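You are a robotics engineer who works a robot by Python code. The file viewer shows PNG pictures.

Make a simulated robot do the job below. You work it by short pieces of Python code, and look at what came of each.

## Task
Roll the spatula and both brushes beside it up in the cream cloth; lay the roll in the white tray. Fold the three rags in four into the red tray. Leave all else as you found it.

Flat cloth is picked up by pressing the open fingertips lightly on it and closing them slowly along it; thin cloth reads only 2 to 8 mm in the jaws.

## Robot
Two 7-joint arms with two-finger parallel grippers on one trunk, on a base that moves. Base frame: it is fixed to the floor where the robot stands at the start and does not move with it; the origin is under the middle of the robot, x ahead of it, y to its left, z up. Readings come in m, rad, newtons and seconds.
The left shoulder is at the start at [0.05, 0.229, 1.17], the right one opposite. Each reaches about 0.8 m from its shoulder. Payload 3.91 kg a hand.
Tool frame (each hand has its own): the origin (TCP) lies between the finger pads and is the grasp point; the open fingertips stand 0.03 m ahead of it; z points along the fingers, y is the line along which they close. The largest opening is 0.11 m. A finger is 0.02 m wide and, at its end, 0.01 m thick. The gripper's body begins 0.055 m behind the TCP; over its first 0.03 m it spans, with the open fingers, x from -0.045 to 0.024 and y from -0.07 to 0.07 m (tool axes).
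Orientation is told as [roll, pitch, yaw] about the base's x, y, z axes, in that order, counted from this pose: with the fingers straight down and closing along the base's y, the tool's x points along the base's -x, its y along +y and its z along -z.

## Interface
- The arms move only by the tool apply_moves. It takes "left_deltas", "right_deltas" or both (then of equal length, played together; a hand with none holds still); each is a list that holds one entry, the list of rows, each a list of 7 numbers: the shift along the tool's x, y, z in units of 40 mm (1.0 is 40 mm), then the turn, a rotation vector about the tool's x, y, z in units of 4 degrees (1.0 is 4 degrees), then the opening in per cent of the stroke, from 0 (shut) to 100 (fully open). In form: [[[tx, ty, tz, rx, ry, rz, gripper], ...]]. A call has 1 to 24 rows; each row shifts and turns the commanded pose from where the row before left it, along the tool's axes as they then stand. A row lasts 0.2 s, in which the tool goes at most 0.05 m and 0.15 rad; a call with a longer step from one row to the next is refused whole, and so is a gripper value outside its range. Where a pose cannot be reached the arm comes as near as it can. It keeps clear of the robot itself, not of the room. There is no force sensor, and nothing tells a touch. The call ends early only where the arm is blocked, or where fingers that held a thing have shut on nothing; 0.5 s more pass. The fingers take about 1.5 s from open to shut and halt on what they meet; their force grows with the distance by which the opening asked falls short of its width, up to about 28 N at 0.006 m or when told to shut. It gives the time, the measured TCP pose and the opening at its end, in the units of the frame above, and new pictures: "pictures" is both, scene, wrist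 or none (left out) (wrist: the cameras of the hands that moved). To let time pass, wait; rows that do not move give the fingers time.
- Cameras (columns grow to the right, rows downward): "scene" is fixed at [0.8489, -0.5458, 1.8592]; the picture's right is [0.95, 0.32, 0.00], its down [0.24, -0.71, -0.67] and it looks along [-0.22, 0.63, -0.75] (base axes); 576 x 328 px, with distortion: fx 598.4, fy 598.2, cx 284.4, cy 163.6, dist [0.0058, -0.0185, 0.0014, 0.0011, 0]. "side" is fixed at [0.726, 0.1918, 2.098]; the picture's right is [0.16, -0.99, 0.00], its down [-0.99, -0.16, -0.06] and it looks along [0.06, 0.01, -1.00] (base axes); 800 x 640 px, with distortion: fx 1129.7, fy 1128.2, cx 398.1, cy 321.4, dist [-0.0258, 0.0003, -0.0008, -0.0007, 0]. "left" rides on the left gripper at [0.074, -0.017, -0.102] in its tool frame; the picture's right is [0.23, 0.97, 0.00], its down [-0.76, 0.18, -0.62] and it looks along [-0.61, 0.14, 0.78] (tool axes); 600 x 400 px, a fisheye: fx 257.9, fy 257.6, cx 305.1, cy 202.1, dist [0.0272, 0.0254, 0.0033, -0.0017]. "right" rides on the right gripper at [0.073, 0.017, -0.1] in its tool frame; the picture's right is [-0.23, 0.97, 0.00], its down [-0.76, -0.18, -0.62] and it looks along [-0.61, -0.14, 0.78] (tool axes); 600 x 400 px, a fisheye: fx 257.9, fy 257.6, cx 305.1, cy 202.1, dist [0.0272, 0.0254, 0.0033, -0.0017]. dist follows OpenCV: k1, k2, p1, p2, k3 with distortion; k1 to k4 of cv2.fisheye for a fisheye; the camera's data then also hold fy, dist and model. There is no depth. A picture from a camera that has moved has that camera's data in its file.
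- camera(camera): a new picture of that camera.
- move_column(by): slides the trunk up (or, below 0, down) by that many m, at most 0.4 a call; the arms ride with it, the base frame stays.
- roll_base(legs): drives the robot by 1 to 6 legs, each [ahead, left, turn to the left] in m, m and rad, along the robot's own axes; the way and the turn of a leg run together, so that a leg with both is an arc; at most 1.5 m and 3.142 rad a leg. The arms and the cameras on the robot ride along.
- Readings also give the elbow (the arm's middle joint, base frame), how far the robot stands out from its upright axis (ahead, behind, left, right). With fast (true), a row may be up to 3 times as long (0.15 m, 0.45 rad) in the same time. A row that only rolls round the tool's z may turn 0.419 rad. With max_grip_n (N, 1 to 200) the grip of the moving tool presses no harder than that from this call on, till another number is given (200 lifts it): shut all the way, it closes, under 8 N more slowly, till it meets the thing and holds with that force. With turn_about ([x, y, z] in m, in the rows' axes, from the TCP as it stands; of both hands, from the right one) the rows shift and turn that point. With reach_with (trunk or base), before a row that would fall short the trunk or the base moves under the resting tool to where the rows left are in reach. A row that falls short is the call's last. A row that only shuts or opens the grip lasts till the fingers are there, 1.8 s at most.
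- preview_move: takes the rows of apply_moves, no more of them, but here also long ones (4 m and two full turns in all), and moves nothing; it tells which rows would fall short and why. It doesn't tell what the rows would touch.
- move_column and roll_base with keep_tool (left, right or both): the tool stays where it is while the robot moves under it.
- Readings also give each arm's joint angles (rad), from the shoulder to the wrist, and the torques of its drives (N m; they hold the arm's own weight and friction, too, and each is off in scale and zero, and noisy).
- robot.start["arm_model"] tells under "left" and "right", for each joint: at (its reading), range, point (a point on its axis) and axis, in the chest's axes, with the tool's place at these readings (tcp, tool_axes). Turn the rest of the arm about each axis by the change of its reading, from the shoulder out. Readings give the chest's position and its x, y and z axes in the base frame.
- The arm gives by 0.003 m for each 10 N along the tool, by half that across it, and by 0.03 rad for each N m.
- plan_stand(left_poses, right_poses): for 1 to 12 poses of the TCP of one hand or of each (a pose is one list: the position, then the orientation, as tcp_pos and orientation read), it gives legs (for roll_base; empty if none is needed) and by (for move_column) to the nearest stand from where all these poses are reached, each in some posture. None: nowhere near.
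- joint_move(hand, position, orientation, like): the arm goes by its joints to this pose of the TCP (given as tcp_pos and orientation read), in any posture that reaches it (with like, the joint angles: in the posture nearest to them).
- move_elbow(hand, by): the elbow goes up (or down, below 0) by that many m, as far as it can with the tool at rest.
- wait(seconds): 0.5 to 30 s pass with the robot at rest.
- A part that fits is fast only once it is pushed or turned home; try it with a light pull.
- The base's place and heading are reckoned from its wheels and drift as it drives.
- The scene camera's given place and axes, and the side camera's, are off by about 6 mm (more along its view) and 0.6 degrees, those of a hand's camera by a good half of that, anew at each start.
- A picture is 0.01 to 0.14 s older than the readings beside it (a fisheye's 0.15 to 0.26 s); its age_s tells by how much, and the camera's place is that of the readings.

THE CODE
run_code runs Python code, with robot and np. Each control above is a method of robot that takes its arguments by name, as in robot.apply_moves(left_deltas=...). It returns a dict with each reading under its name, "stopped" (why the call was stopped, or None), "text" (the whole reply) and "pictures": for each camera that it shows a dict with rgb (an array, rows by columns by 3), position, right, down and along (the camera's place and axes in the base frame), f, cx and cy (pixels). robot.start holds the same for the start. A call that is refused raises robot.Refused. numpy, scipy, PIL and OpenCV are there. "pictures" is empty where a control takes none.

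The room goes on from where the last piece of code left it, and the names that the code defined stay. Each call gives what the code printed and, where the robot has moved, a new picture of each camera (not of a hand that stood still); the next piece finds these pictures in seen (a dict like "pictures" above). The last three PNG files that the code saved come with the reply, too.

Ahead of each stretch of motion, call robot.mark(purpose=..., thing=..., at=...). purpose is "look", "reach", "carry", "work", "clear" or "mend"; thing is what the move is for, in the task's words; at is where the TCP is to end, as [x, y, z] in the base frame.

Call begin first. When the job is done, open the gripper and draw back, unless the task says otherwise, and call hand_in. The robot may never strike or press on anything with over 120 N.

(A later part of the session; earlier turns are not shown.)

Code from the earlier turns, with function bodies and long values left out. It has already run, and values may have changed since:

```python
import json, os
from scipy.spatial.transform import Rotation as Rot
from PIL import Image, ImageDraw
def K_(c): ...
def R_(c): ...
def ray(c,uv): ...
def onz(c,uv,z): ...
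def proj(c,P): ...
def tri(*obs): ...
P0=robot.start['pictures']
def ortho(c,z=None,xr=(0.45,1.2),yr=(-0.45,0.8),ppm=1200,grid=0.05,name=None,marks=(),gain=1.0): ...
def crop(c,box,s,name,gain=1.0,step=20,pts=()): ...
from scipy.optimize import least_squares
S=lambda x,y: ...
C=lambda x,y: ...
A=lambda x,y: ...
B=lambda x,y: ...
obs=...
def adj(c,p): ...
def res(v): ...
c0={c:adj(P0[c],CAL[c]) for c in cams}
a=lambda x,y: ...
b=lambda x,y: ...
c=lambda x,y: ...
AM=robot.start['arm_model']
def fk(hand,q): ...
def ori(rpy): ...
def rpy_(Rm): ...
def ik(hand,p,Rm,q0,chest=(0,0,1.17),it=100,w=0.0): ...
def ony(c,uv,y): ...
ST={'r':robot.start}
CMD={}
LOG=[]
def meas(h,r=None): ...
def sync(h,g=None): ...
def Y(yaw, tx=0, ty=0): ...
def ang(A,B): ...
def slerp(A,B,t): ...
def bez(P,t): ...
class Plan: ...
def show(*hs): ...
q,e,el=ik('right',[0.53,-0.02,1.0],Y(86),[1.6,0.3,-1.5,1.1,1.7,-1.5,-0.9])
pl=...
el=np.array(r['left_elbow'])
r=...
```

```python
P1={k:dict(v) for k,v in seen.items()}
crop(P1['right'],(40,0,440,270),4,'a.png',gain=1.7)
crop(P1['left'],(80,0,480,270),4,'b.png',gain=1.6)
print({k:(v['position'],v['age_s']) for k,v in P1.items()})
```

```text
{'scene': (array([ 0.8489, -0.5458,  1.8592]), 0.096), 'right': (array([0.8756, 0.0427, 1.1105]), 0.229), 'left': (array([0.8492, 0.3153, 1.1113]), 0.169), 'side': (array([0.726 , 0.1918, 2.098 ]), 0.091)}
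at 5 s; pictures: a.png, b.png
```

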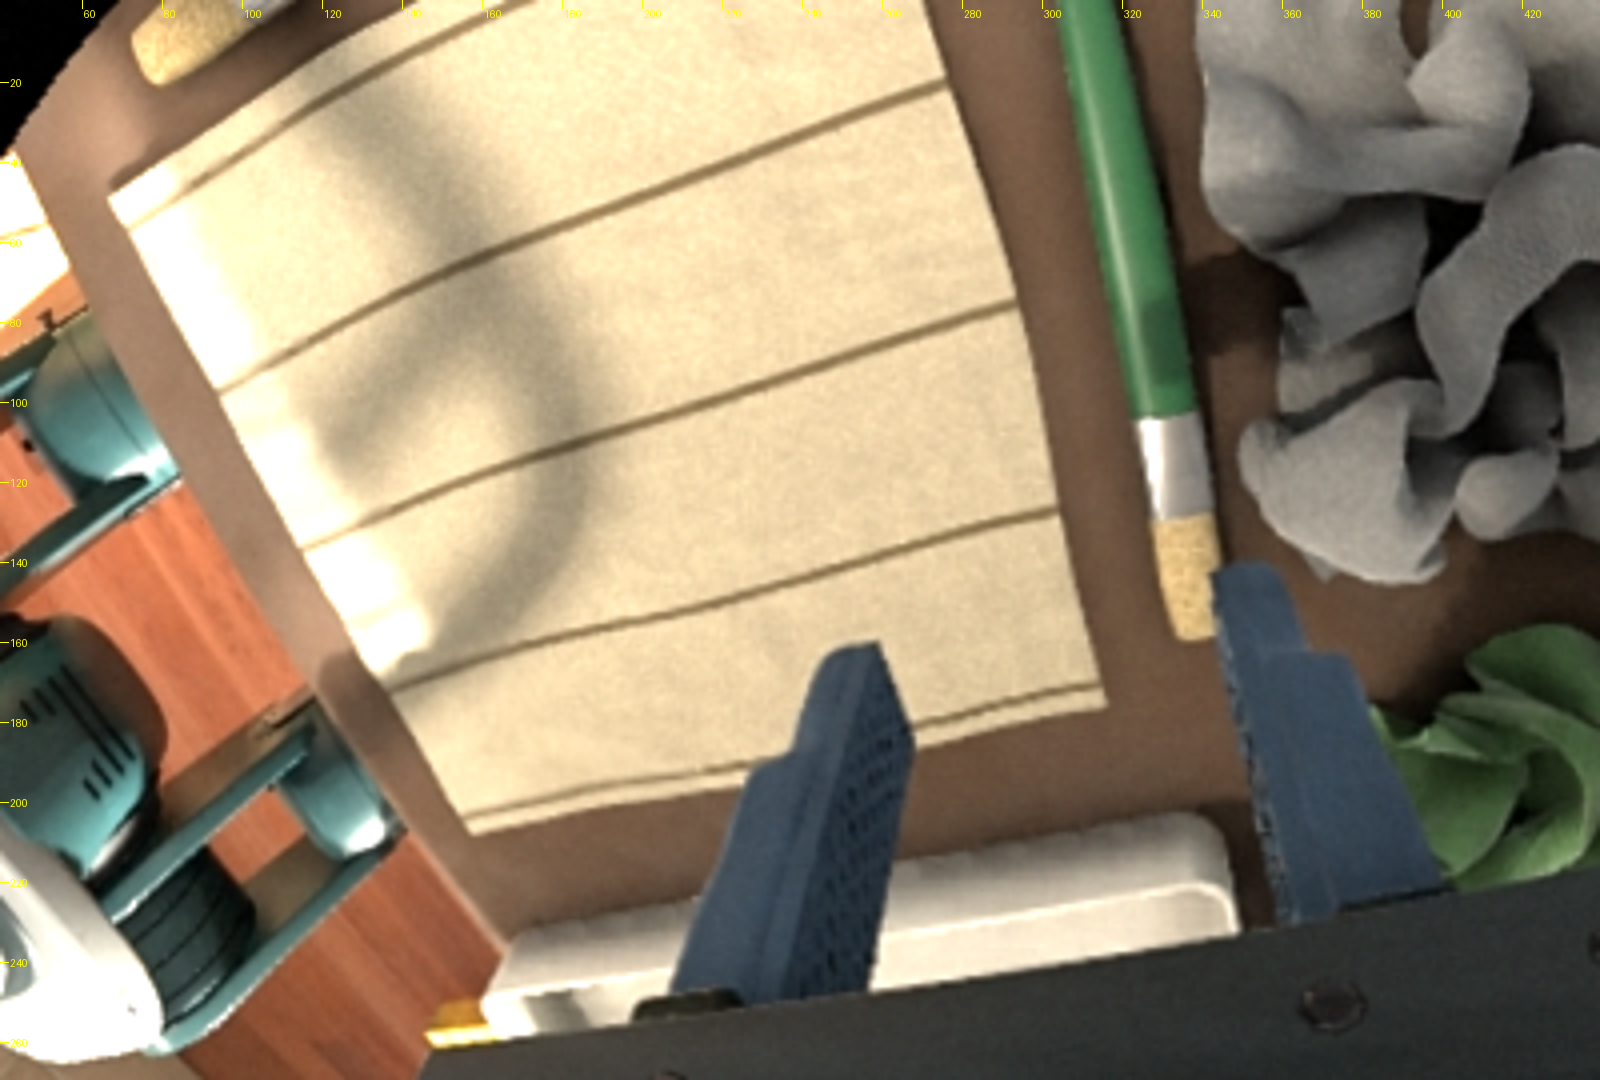

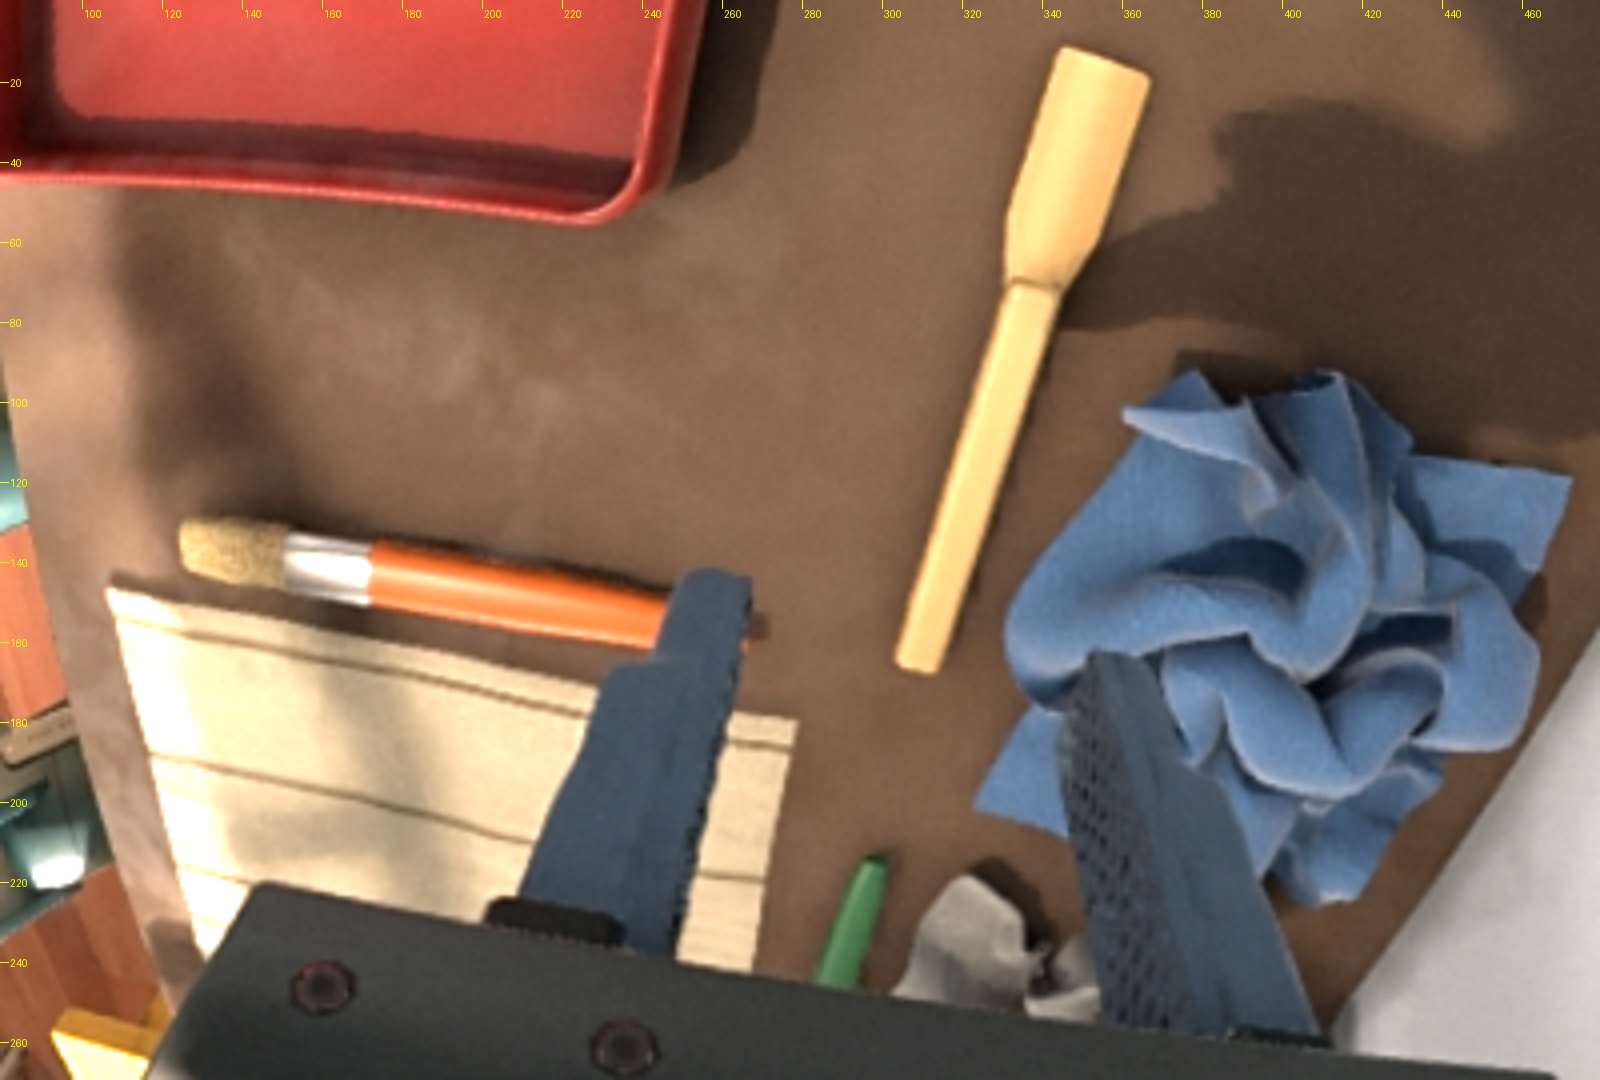

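```python
VIEWS={'side':P0['side'],'scene':P0['scene'],'right':P0['right'],'left':P0['left'],'r1':P1['right'],'l1':P1['left']}
VH={'right':'right','left':'left','r1':'right','l1':'left'}; VS0={'right','left'}
A1=lambda x,y:('r1',(40+x/4-.5,y/4-.5)); B1=lambda x,y:('l1',(80+x/4-.5,y/4-.5))
for n,L in {'nl':[A1(107,197),B1(106,588)],'s5n':[A1(130,230),B1(117,620)],'s4n':[A1(220,395),B1(150,755)],'s3n':[A1(303,549),B1(181,870)],'s2n':[A1(388,692)],'s1n':[A1(464,820)],'nr':[A1(471,835)],'fr':[A1(1108,707)],'s2f':[A1(1059,511)],'s3f':[A1(1018,302)],'s4f':[A1(947,82),B1(765,882)],'fl':[B1(799,720)],'sp1':[B1(1151,78)],'sp2':[B1(1062,46)],'bl':[B1(973,805)]}.items(): obs[n][0].extend(L)
obs['s1f']=([S(1396,676),A1(1102,684)],0.002); obs['s5f']=([S(973,585),C(1174,790),B1(793,748)],0.002)
obs['spend']=([S(911,513),C(1238,752),B1(917,670)],None); obs['bluefl']=([S(767,159),B1(1573,478)],None)
obs['gtip']=([S(1051,533),B1(877,857),C(1213,853)],None); obs['gf1']=([S(1262,580),A1(1168,416)],None); obs['gf2']=([S(1316,592),A1(1184,516)],None)
def mount(c,p):   # p: shift and turn in the camera's own axes
    Rc=R_(c); return adj(c,np.r_[Rc.T@p[:3],Rc.T@p[3:6]])
def BA(obs,sig=0.6):
    names=list(obs); hv=list(VH)
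    def cams_(v):
        cs={'side':adj(VIEWS['side'],v[0:6]),'scene':adj(VIEWS['scene'],v[6:12])}
        for i,k in enumerate(hv):
            c=mount(VIEWS[k],v[12:18] if VH[k]=='right' else v[18:24]); c=adj(c,v[28+6*i:34+6*i])
            if k in VS0: c=adj(c,np.r_[v[25]-v[27]*c['position'][1],v[26]+v[27]*c['position'][0],0,0,0,v[27]])
            cs[k]=c
        return cs
    o=28+6*len(hv)
    def res(v):
        cs=cams_(v); r=[]
        for i,k in enumerate(('side','scene')):
            p=v[6*i:6*i+6].copy(); p[:2]-=v[25:27]; r+=list((R_(VIEWS[k])@p[:3])/np.array([.005,.005,.012]))+list(p[3:]/0.008)
        for i in (12,18): r+=list(v[i:i+3]/.003)+list(v[i+3:i+6]/.005)
        r+=list(v[25:28]/np.array([.006,.006,.008]))
        for i in range(len(hv)): r+=list(v[28+6*i:31+6*i]/.0015)+list(v[31+6*i:34+6*i]/.003)
        for j,n in enumerate(names):
            X=v[o+3*j:o+3+3*j]
            for c,uv in obs[n][0]: r+=list((proj(cs[c],X)-uv)/sig)
            if obs[n][1] is not None: r.append((X[2]-v[24]-obs[n][1])/0.001)
        return np.array(r)
    X0=[tri(*[(VIEWS[c],uv) for c,uv in obs[n][0]])[0] for n in names]
    v0=np.r_[np.zeros(o),np.ravel(X0)]; v0[24]=0.84
    s=least_squares(res,v0,loss='soft_l1'); v=s.x
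    print(v[:24].reshape(4,6),'ZT',v[24],'drift',v[25:28],'cost',s.cost,len(s.fun)); print(v[28:o].reshape(-1,6))
    print('sd ZT',np.sqrt(np.linalg.inv(s.jac.T@s.jac)[24,24]))
    return v,cams_(v),{n:v[o+3*j:o+3+3*j] for j,n in enumerate(names)}
v,cs,PT=BA(obs)
for n in PT: print(n,PT[n])
```

```text
[[ 0.0053 -0.0024 -0.0002  0.0072  0.0011 -0.0014]
 [ 0.007  -0.0091 -0.0089 -0.0006 -0.0069  0.0025]
 [ 0.0004 -0.0019 -0.0008 -0.0015 -0.0003 -0.0092]
 [-0.0014  0.0011 -0.0012 -0.0007  0.0049  0.0041]] ZT 0.8347067921935667 drift [ 0.0034 -0.0026 -0.002 ] cost 30.209244648135485 242
[[-0.0011  0.0004 -0.0013 -0.0009  0.0019  0.0009]
 [ 0.0008 -0.0004 -0.0001  0.002  -0.0007  0.    ]
 [-0.0003 -0.0005  0.0011 -0.0023  0.0004  0.0003]
 [ 0.0001  0.0007  0.0006  0.0008 -0.0001 -0.0001]]
sd ZT 0.0033383275320590885
nr [ 0.587  -0.1153  0.8373]
s1n [ 0.5882 -0.1076  0.8367]
s2n [ 0.5952 -0.0482  0.8368]
s3n [0.5976 0.011  0.8364]
s4n [0.6017 0.0709 0.8364]
s5n [0.602  0.1311 0.8364]
nl [0.6011 0.1437 0.8368]
fr [ 0.8373 -0.1316  0.8368]
s2f [ 0.8416 -0.0626  0.8367]
s3f [ 0.8483 -0.0026  0.8369]
s4f [0.8492 0.0569 0.8374]
fl [0.8521 0.1282 0.8364]
sp1 [0.907  0.3362 0.8403]
sp2 [0.8853 0.3382 0.8367]
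bench [0.5669 0.2819 0.7874]
tc [1.1405 0.7124 0.8344]
bl [0.9165 0.1043 0.8365]
gr [0.9218 0.0822 0.8457]
s1f [ 0.8374 -0.1235  0.8364]
s5f [0.8516 0.1177 0.8369]
spend [0.8853 0.158  0.8427]
bluefl [1.0724 0.2693 0.8382]
gtip [0.8865 0.0789 0.8401]
gf1 [ 0.8777 -0.0397  0.8497]
gf2 [ 0.8757 -0.0708  0.8451]
at 5 s; pictures: none, as the robot has not moved
```

```python
ZT=0.835
CAL={'side':v[0:6].copy(),'scene':v[6:12].copy(),'right':v[12:18].copy(),'left':v[18:24].copy()}
def cal(c,k): return adj(c,CAL[k]) if k in('side','scene') else mount(c,CAL[k])
def cur(k): return cal(seen[k],k)
def snap(k):
    r=robot.camera(camera=k); return cal(r['pictures'][k],k)
def hcat(L,name):
    W=sum(i.width for i in L); H=max(i.height for i in L); I=Image.new('RGB',(W,H)); x=0
    for i in L: I.paste(i,(x,0)); x+=i.width
    I.save(name); return I
def vcat(L,name):
    W=max(i.width for i in L); H=sum(i.height for i in L); I=Image.new('RGB',(W,H)); y=0
    for i in L: I.paste(i,(0,y)); y+=i.height
    I.save(name); return I
vcat([ortho(cs['side'],z=0.843,xr=(0.83,0.96),yr=(-0.15,0.36),ppm=3000,grid=0.02,gain=1.4),ortho(cs['r1'],z=0.843,xr=(0.83,0.96),yr=(-0.15,0.36),ppm=3000,grid=0.02,gain=1.6),ortho(cs['l1'],z=0.843,xr=(0.83,0.96),yr=(-0.15,0.36),ppm=3000,grid=0.02,gain=1.4)],'a.png')
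for h,k in (('left','l1'),('right','r1')):
    p,Rm=meas(h); w=ST['r'][h+'_width']
    T=np.array([p+Rm@[x,s*(w/2+d),0.03] for s in(-1,1) for x in (-.01,.01) for d in (0,0.01)])
    crop(VIEWS[k],(220,120,400,200),6,h+'.png',gain=1.6,pts=proj(cs[k],T))
hcat([Image.open('left.png').resize((810,360)),Image.open('right.png').resize((810,360))],'b.png'); os.remove('left.png'); os.remove('right.png')
```

```text
at 5 s; pictures: a.png, b.png
```

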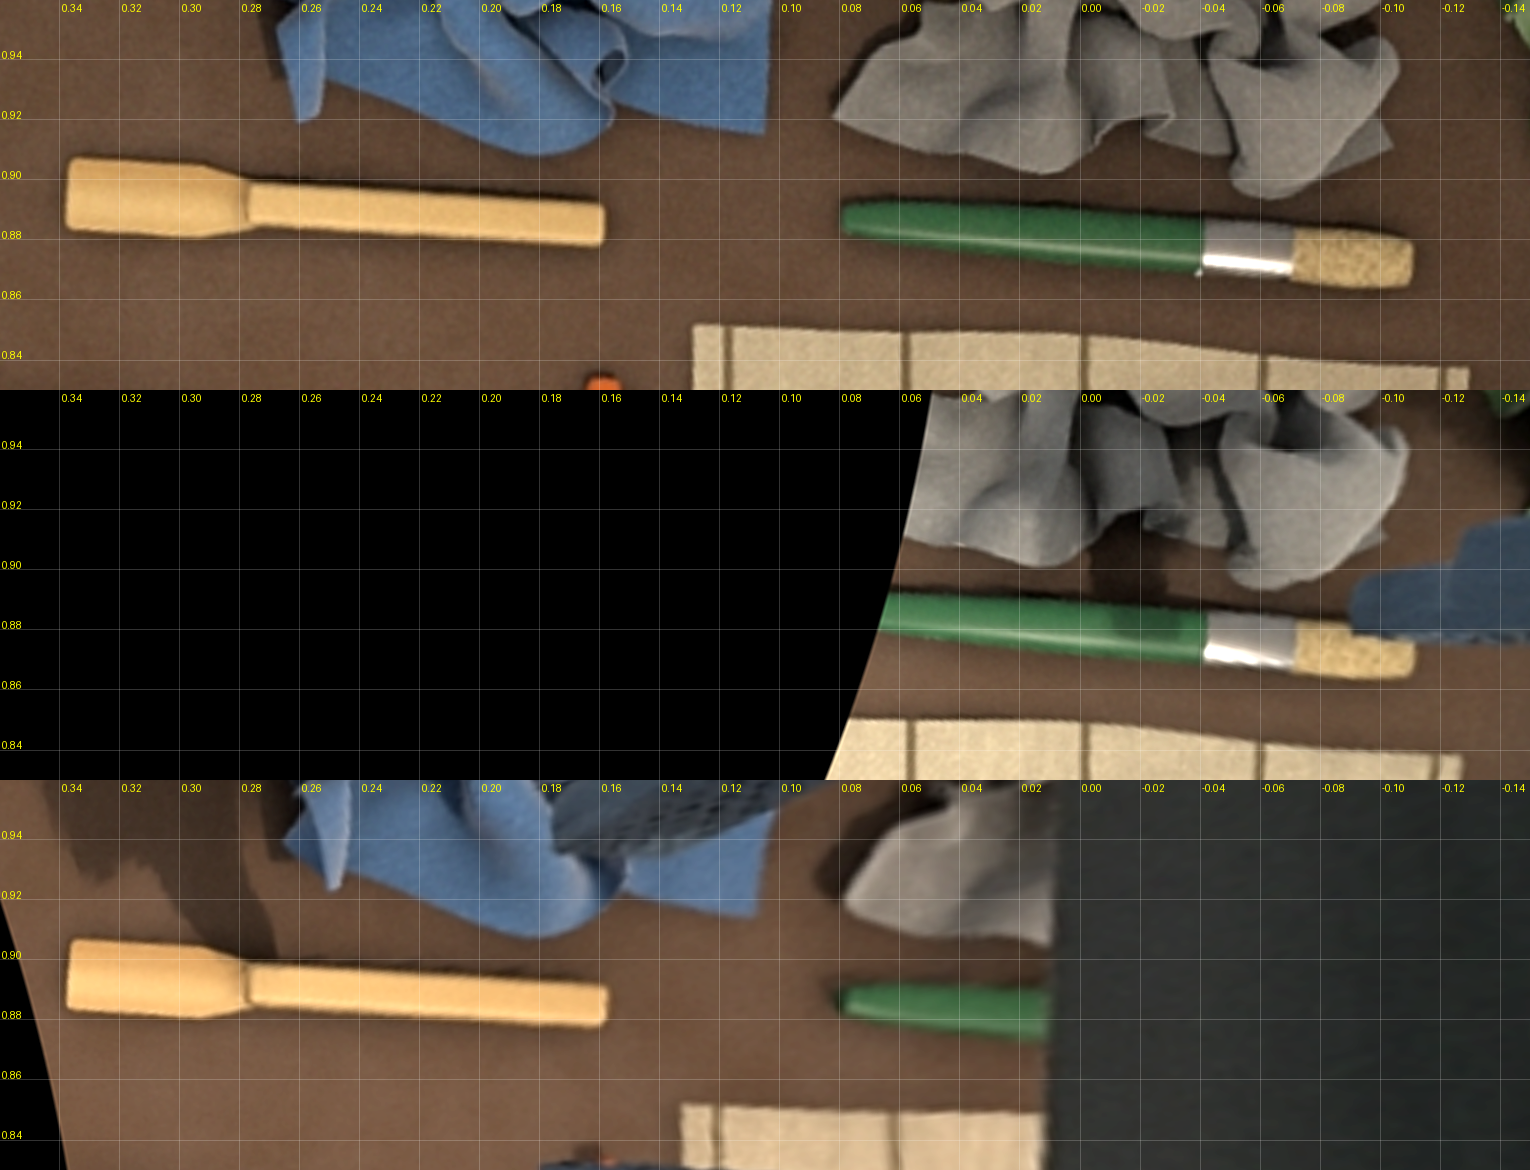

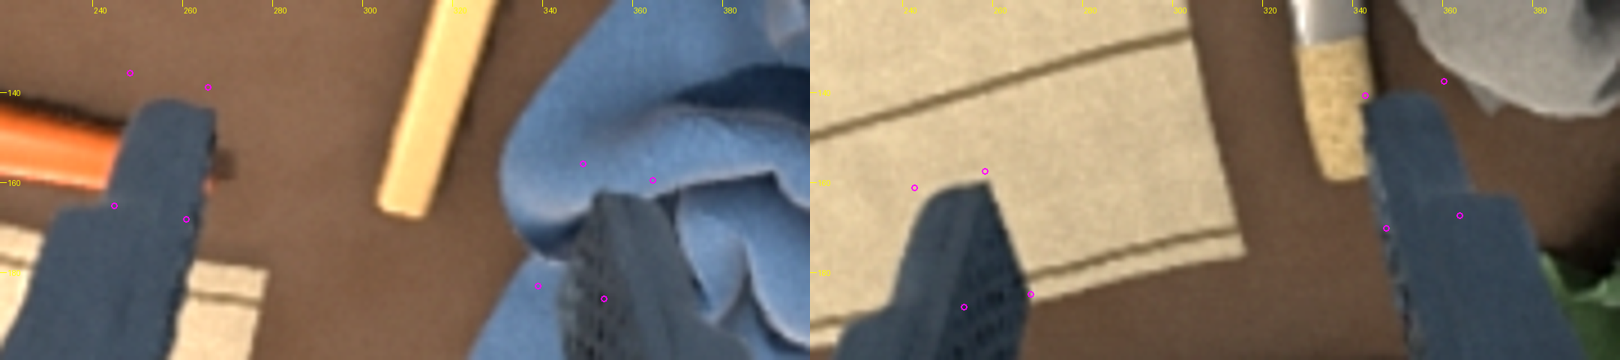

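```python
robot.mark(purpose='reach',thing='spatula and green brush',at=[0.8905,0.25,0.867])
pl=Plan('left','right').to(left=dict(p=[0.8905,0.250,0.882],via=[[0.8905,0.25,0.96]],R=Y(-93.4),g=0.030),right=dict(p=[0.8785,-0.022,0.884],via=[[0.8785,-0.022,0.96]],R=Y(-94.1),g=0.031),v=0.03,ease=1.0)
r=pl.run()
P2={k:snap(k) for k in ('left','right')}
hcat([crop(P2['left'],(180,0,440,260),3,None,gain=1.6),crop(P2['right'],(180,0,440,260),3,None,gain=1.8)],'a.png')
```

```text
t7.2 left tcp [0.8911 0.2502 0.8819] err mm [ 0.6  0.2 -0.1] ang 0.005 w 0.0296 elbow [0.6309, 0.3881, 1.1319] tq [15.47, 0.74, 4.56, -0.36] q [1.428, 0.637, -1.655, 1.183, 1.529, -1.374, -1.079] chest z 1.171
t7.2 right tcp [ 0.8782 -0.0223  0.8835] err mm [-0.3 -0.3 -0.5] ang 0.004 w 0.0306 elbow [0.681, -0.2422, 1.129] tq [15.08, 0.75, 4.82, 0.32] q [1.445, 0.077, -1.698, 0.976, -1.6, 1.386, -0.593] chest z 1.171
at 7 s; pictures: scene, right, left, side, a.png
```

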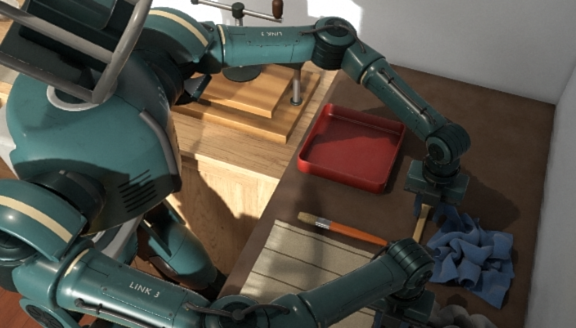

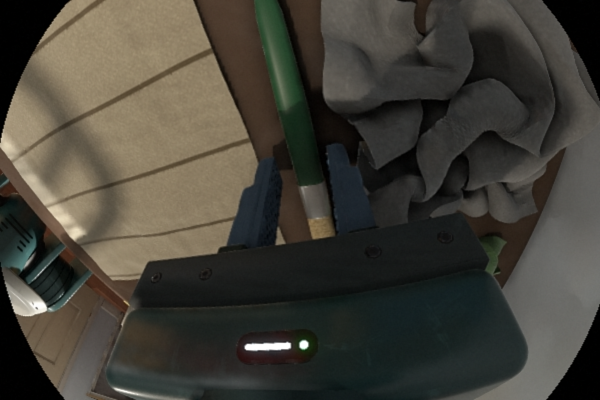

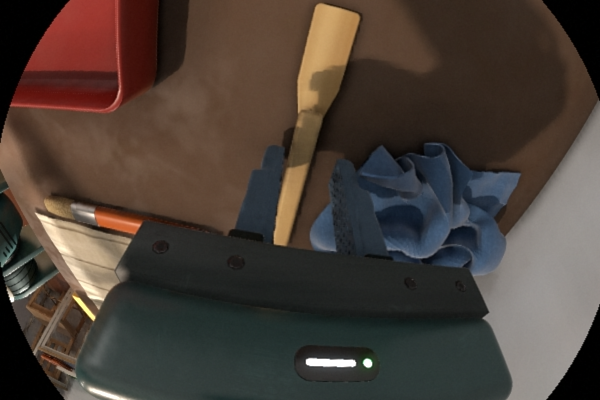

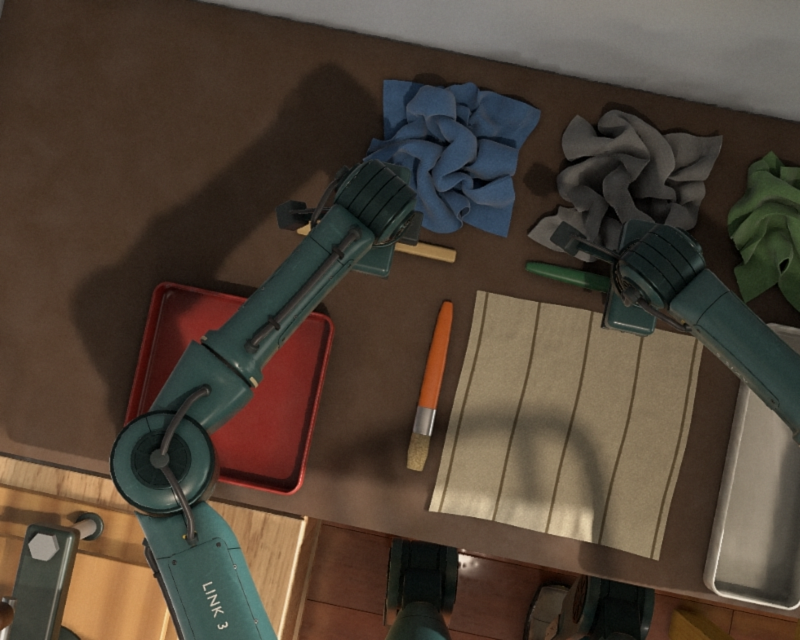

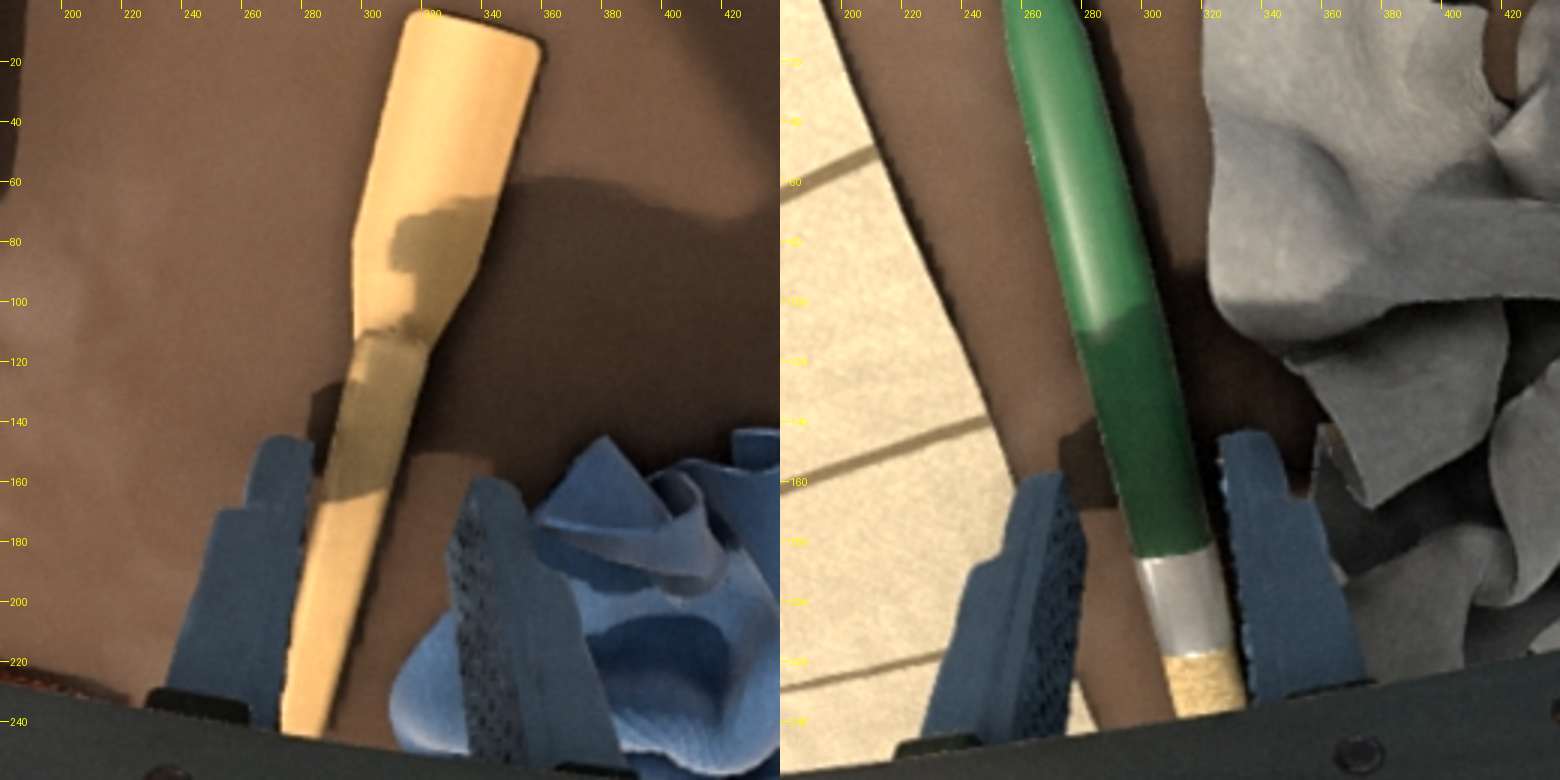

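```python
VIEWS['l2']=dict(seen['left']); VIEWS['r2']=dict(seen['right']); VH['l2']='left'; VH['r2']='right'
A2=lambda x,y:('r2',(180+(x-780)/3-.5,y/3-.5)); B2=lambda x,y:('l2',(180+x/3-.5,y/3-.5))
obs['sp1'][0].append(B2(545,42)); obs['sp2'][0].append(B2(408,7)); obs['bluefl'][0].append(('l2',(520.5,172.5))); obs['nl'][0].append(('l2',(35,210)))
obs['s3f'][0].append(A2(877,150)); obs['s2f'][0].append(A2(987,421)); obs['gf1'][0].append(A2(1176,555)); obs['gf2'][0].append(A2(1204,654))
v,cs,PT=BA(obs)
for n in ('sp1','sp2','spend','gf1','gf2','gtip'): print(n,PT[n])
L=[]
for h,k in (('left','l2'),('right','r2')):
    p,Rm=meas(h); w=ST['r'][h+'_width']
    for z in (0.838,0.845):
        print(h,z,(onz(cs[k],np.array([[290,150],[316,150]]) if h=='left' else np.array([[289,150],[316,150]]),z)-p)@Rm)
    T=np.array([p+Rm@[x,s*(w/2+d),0.03] for s in(-1,1) for x in (-.01,.01) for d in (0,0.01)])
    L.append(crop(VIEWS[k],(240,120,380,200),5,None,gain=1.8,pts=proj(cs[k],T)))
hcat(L,'b.png')
```

```text
[[ 0.0126 -0.0009 -0.0027  0.0076  0.0059  0.0002]
 [ 0.009  -0.0054 -0.0114  0.0014 -0.0069  0.0045]
 [-0.0007 -0.0013  0.0006  0.0009  0.0035 -0.0068]
 [-0.0004  0.0015 -0.0038 -0.0014  0.0052  0.0017]] ZT 0.8380959699400559 drift [ 0.0072 -0.0019 -0.0006] cost 202.49625137723314 270
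[[-0.0012  0.0012 -0.0003 -0.001   0.0013  0.0026]
 [ 0.0009 -0.0011 -0.0003  0.0027 -0.0003 -0.0008]
 [ 0.0004  0.001   0.0053  0.0019  0.0003 -0.0015]
 [-0.0002  0.0008  0.0001  0.0014 -0.0007 -0.0005]
 [ 0.0014  0.0001  0.001  -0.0012  0.0014  0.0018]
 [-0.0149 -0.0536 -0.0373 -0.0051 -0.0013  0.0013]]
sd ZT 0.0036130754153287582
sp1 [0.9074 0.3379 0.844 ]
sp2 [0.8843 0.3392 0.842 ]
spend [0.8858 0.1605 0.8462]
gf1 [ 0.8803 -0.0233  0.9157]
gf2 [ 0.874  -0.0601  0.8818]
gtip [0.8871 0.0818 0.8435]
left 0.838 [[-0.0022 -0.0067  0.0439]
 [ 0.0016  0.0098  0.0439]]
left 0.845 [[ 0.0013 -0.0071  0.0369]
 [ 0.0051  0.0086  0.0369]]
right 0.838 [[-0.0326 -0.0134  0.0455]
 [-0.0354 -0.0011  0.0456]]
right 0.845 [[-0.0292 -0.0121  0.0385]
 [-0.0319 -0.0007  0.0386]]
at 7 s; pictures: b.png
```

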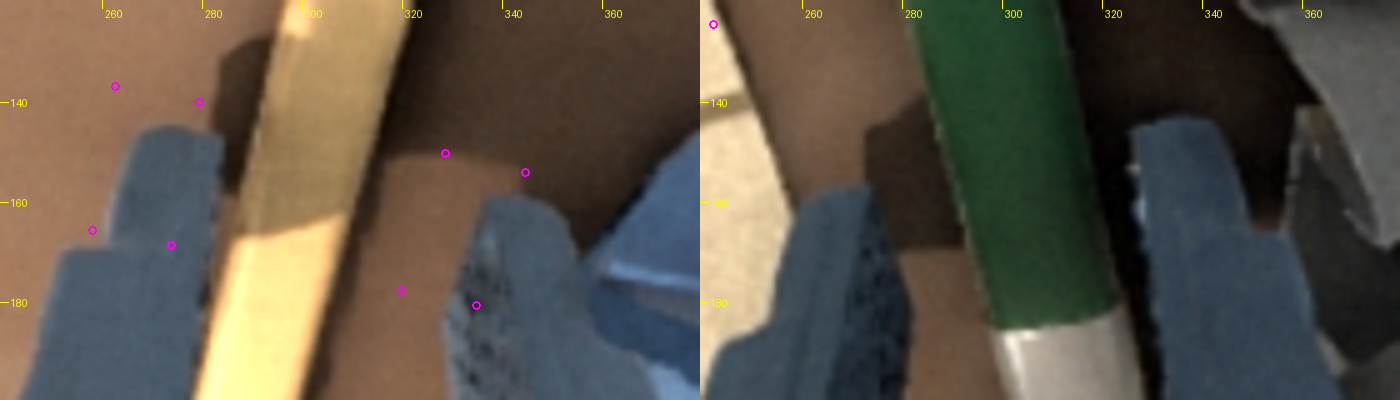

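```python
obs['s3f'][0].pop(); obs['s2f'][0].pop(); obs['s4f'][0].append(A2(877,150)); obs['s3f'][0].append(A2(987,421))
TIPS=[]
for h,k,uvs in (('left','l2',[(284,146.5),(336.5,159)]),('right','r2',[(272.7,156.7),(326,144.5)])):
    p,Rm=meas(h); w=ST['r'][h+'_width']
    for s_,uv in zip((-1,1),uvs): TIPS.append((h,k,p+Rm@[0.0085,s_*w/2,0.0298],uv))
import inspect
def BA(obs,sig=0.6):
    names=list(obs); hv=list(VH)
    def cams_(v):
        cs={'side':adj(VIEWS['side'],v[0:6]),'scene':adj(VIEWS['scene'],v[6:12])}
        for i,k in enumerate(hv):
            c=mount(VIEWS[k],v[12:18] if VH[k]=='right' else v[18:24]); c=adj(c,v[28+6*i:34+6*i])
            if k in VS0: c=adj(c,np.r_[v[25]-v[27]*c['position'][1],v[26]+v[27]*c['position'][0],0,0,0,v[27]])
            cs[k]=c
        return cs
    o=28+6*len(hv)
    def res(v):
        cs=cams_(v); r=[]
        for i,k in enumerate(('side','scene')):
            p=v[6*i:6*i+6].copy(); p[:2]-=v[25:27]; r+=list((R_(VIEWS[k])@p[:3])/np.array([.005,.005,.012]))+list(p[3:]/0.008)
        for i in (12,18): r+=list(v[i:i+3]/.003)+list(v[i+3:i+6]/.005)
        r+=list(v[25:28]/np.array([.006,.006,.008]))
        for i in range(len(hv)): r+=list(v[28+6*i:31+6*i]/.0015)+list(v[31+6*i:34+6*i]/.003)
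        for h,k,X,uv in TIPS: r+=list((proj(mount(VIEWS[k],v[12:18] if h=='right' else v[18:24]),X)-uv)/np.array([0.7,1.5]))
        for j,n in enumerate(names):
            X=v[o+3*j:o+3+3*j]
            for c,uv in obs[n][0]: r+=list((proj(cs[c],X)-uv)/sig)
            if obs[n][1] is not None: r.append((X[2]-v[24]-obs[n][1])/0.001)
        return np.array(r)
    X0=[tri(*[(VIEWS[c],uv) for c,uv in obs[n][0]])[0] for n in names]
    v0=np.r_[np.zeros(o),np.ravel(X0)]; v0[24]=0.84
    s=least_squares(res,v0,loss='soft_l1'); v=s.x
    print(v[:24].reshape(4,6),'ZT',v[24],'drift',v[25:28],'cost',s.cost,len(s.fun)); print(v[28:o].reshape(-1,6))
    print('sd ZT',np.sqrt(np.linalg.inv(s.jac.T@s.jac)[24,24]))
    return v,cams_(v),{n:v[o+3*j:o+3+3*j] for j,n in enumerate(names)}
v,cs,PT=BA(obs)
for n in ('sp1','sp2','spend','gf1','gf2','gtip','nl','nr','fl','fr'): print(n,PT[n])
CAL={'side':v[0:6].copy(),'scene':v[6:12].copy(),'right':v[12:18].copy(),'left':v[18:24].copy()}
for h,k in (('left','l2'),('right','r2')):
    p,Rm=meas(h)
    for z in (0.840,0.846):
        print(h,z,((onz(cal(VIEWS[k],h),np.array([[290,150],[316,150]]) if h=='left' else np.array([[289,150],[316,150]]),z)-p)@Rm).ravel())
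```

```text
[[ 0.0025 -0.0037 -0.0001  0.0069  0.0001  0.0002]
 [ 0.0053 -0.012  -0.0095 -0.0007 -0.0082  0.0036]
 [ 0.0011 -0.0008  0.002  -0.0015  0.0002 -0.0101]
 [-0.0025 -0.0015  0.0011 -0.0028  0.0042  0.0005]] ZT 0.8319527320178193 drift [ 0.0002 -0.0042 -0.0023] cost 41.576253873822466 278
[[-0.0027 -0.0002 -0.0016 -0.0014  0.0021  0.0012]
 [ 0.0011  0.0002 -0.0001  0.0038 -0.0006  0.0001]
 [-0.0008  0.0001  0.0006 -0.0015  0.0006  0.0004]
 [ 0.0001  0.0001  0.001   0.0003 -0.0014 -0.0006]
 [ 0.0021 -0.0009  0.0009 -0.0019  0.0014  0.0018]
 [-0.0006  0.0009 -0.0008  0.0008  0.0001 -0.0008]]
sd ZT 0.0022284486496867407
sp1 [0.9061 0.3354 0.8373]
sp2 [0.8827 0.3367 0.8355]
spend [0.8842 0.1566 0.8397]
gf1 [ 0.8771 -0.0423  0.8443]
gf2 [ 0.8753 -0.0729  0.8429]
gtip [0.8855 0.0773 0.8373]
nl [0.5994 0.1418 0.8338]
nr [ 0.5857 -0.1178  0.8346]
fl [0.8509 0.1266 0.8336]
fr [ 0.8366 -0.1338  0.8342]
left 0.84 [ 0.0006 -0.0106  0.0419  0.0042  0.0049  0.0419]
left 0.846 [ 0.0037 -0.011   0.0359  0.0072  0.0039  0.0359]
right 0.84 [ 0.004  -0.0078  0.0435  0.0003  0.0084  0.0435]
right 0.846 [ 0.0069 -0.0067  0.0375  0.0034  0.0088  0.0375]
at 7 s; pictures: none, as the robot has not moved
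```

```python
ZT=0.832
pl=Plan('left','right').to(left=dict(p=[0.8878,0.250,0.8635],via=[[0.8878,0.25,0.878]]),right=dict(p=[0.8787,-0.022,0.8635]),v=0.007)
r=pl.run()
hcat([crop(snap('left'),(220,90,400,230),4,None,gain=1.8),crop(snap('right'),(220,90,400,230),4,None,gain=2)],'a.png')
```

```text
t8.3 left tcp [0.887  0.25   0.8659] err mm [-0.8  0.   2.4] ang 0.003 w 0.0293 elbow [0.63, 0.3881, 1.1238] tq [12.87, 0.58, 4.17, -1.05] q [1.396, 0.635, -1.656, 1.18, 1.513, -1.344, -1.077] chest z 1.1713
t8.3 right tcp [ 0.879  -0.0222  0.8711] err mm [ 0.3 -0.2  7.6] ang 0.006 w 0.0308 elbow [0.68, -0.238, 1.1221] tq [9.17, -0.2, 2.29, -0.02] q [1.421, 0.065, -1.707, 0.942, -1.611, 1.363, -0.609] chest z 1.1713
at 8 s; pictures: scene, right, left, side, a.png
```

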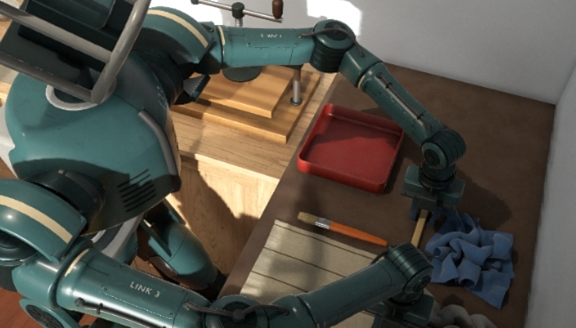

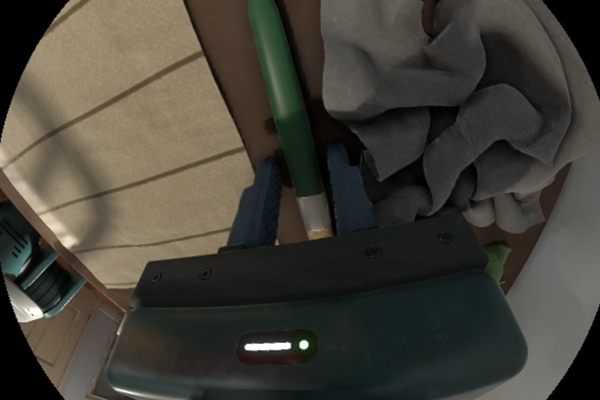

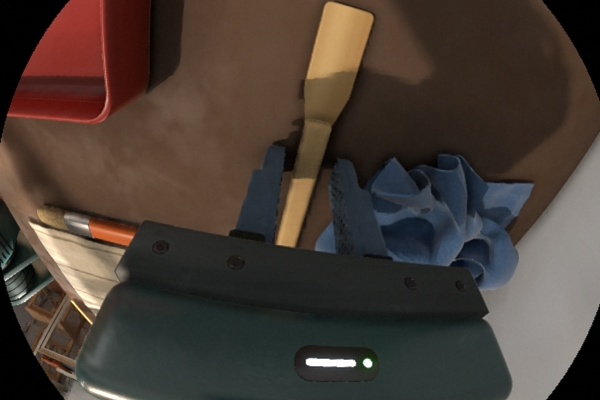

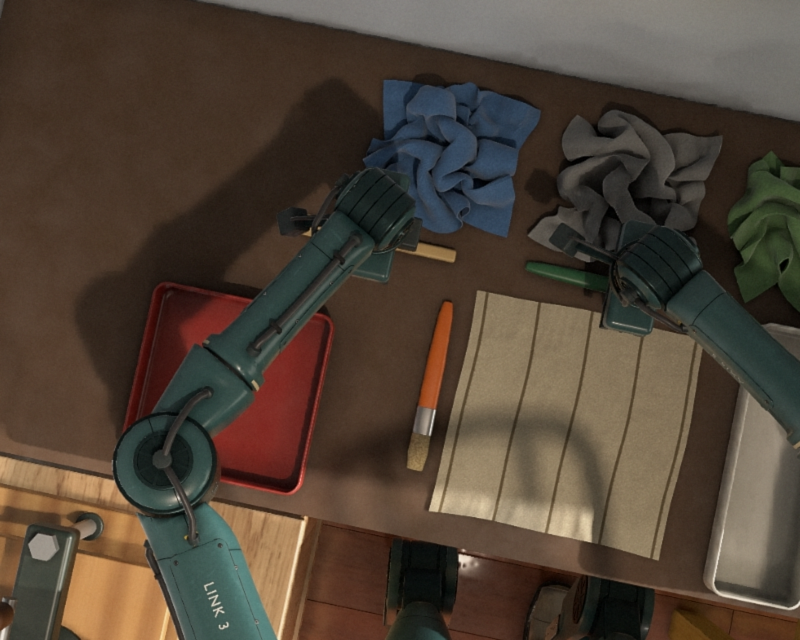

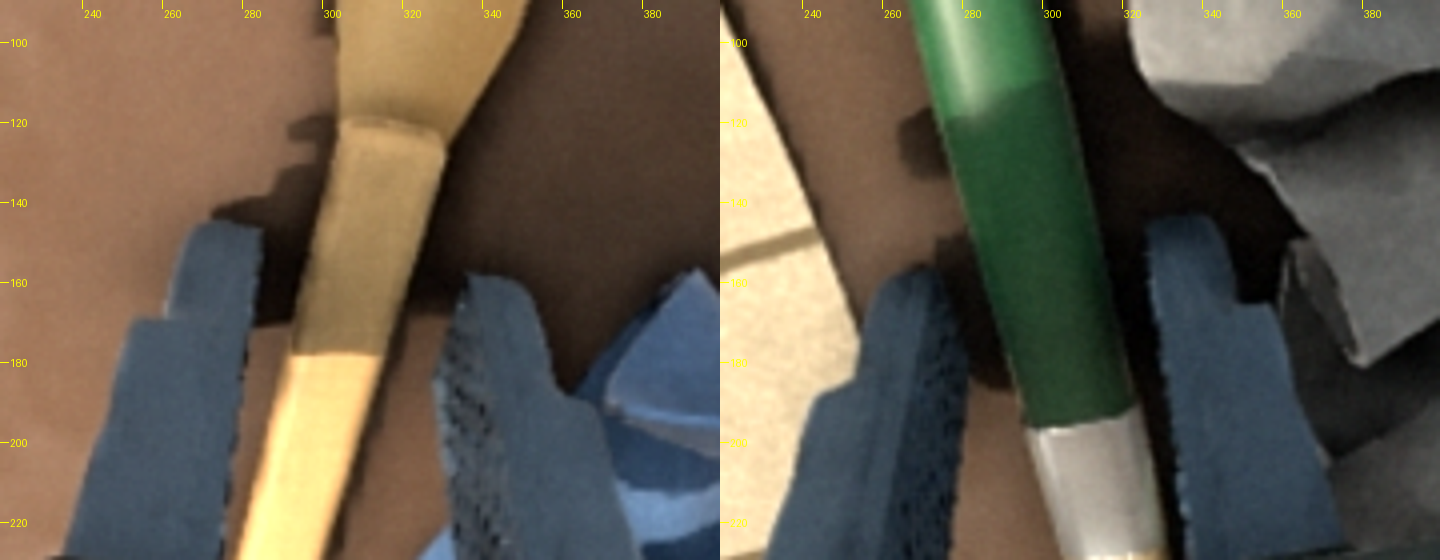

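```python
VIEWS['l3']=dict(seen['left']); VIEWS['r3']=dict(seen['right'])
L=[]
for h,boxes in (('left',[(190,120,230,160),(375,155,415,195)]),('right',[(195,155,235,195),(380,120,420,160)])):
    for b_ in boxes: L.append(crop(P0[h],b_,10,None,gain=1.8,step=10))
I1=hcat(L,'a.png')
I2=hcat([crop(VIEWS['r3'],(225,125,305,185),10,None,gain=2.5,step=10),crop(VIEWS['r3'],(310,125,390,185),10,None,gain=3.5,step=10)],'a.png')
vcat([I1,I2],'a.png')
crop(VIEWS['r3'],(0,0,300,300),3,'b.png',gain=1.8)
```

```text
at 8 s; pictures: a.png, b.png
```

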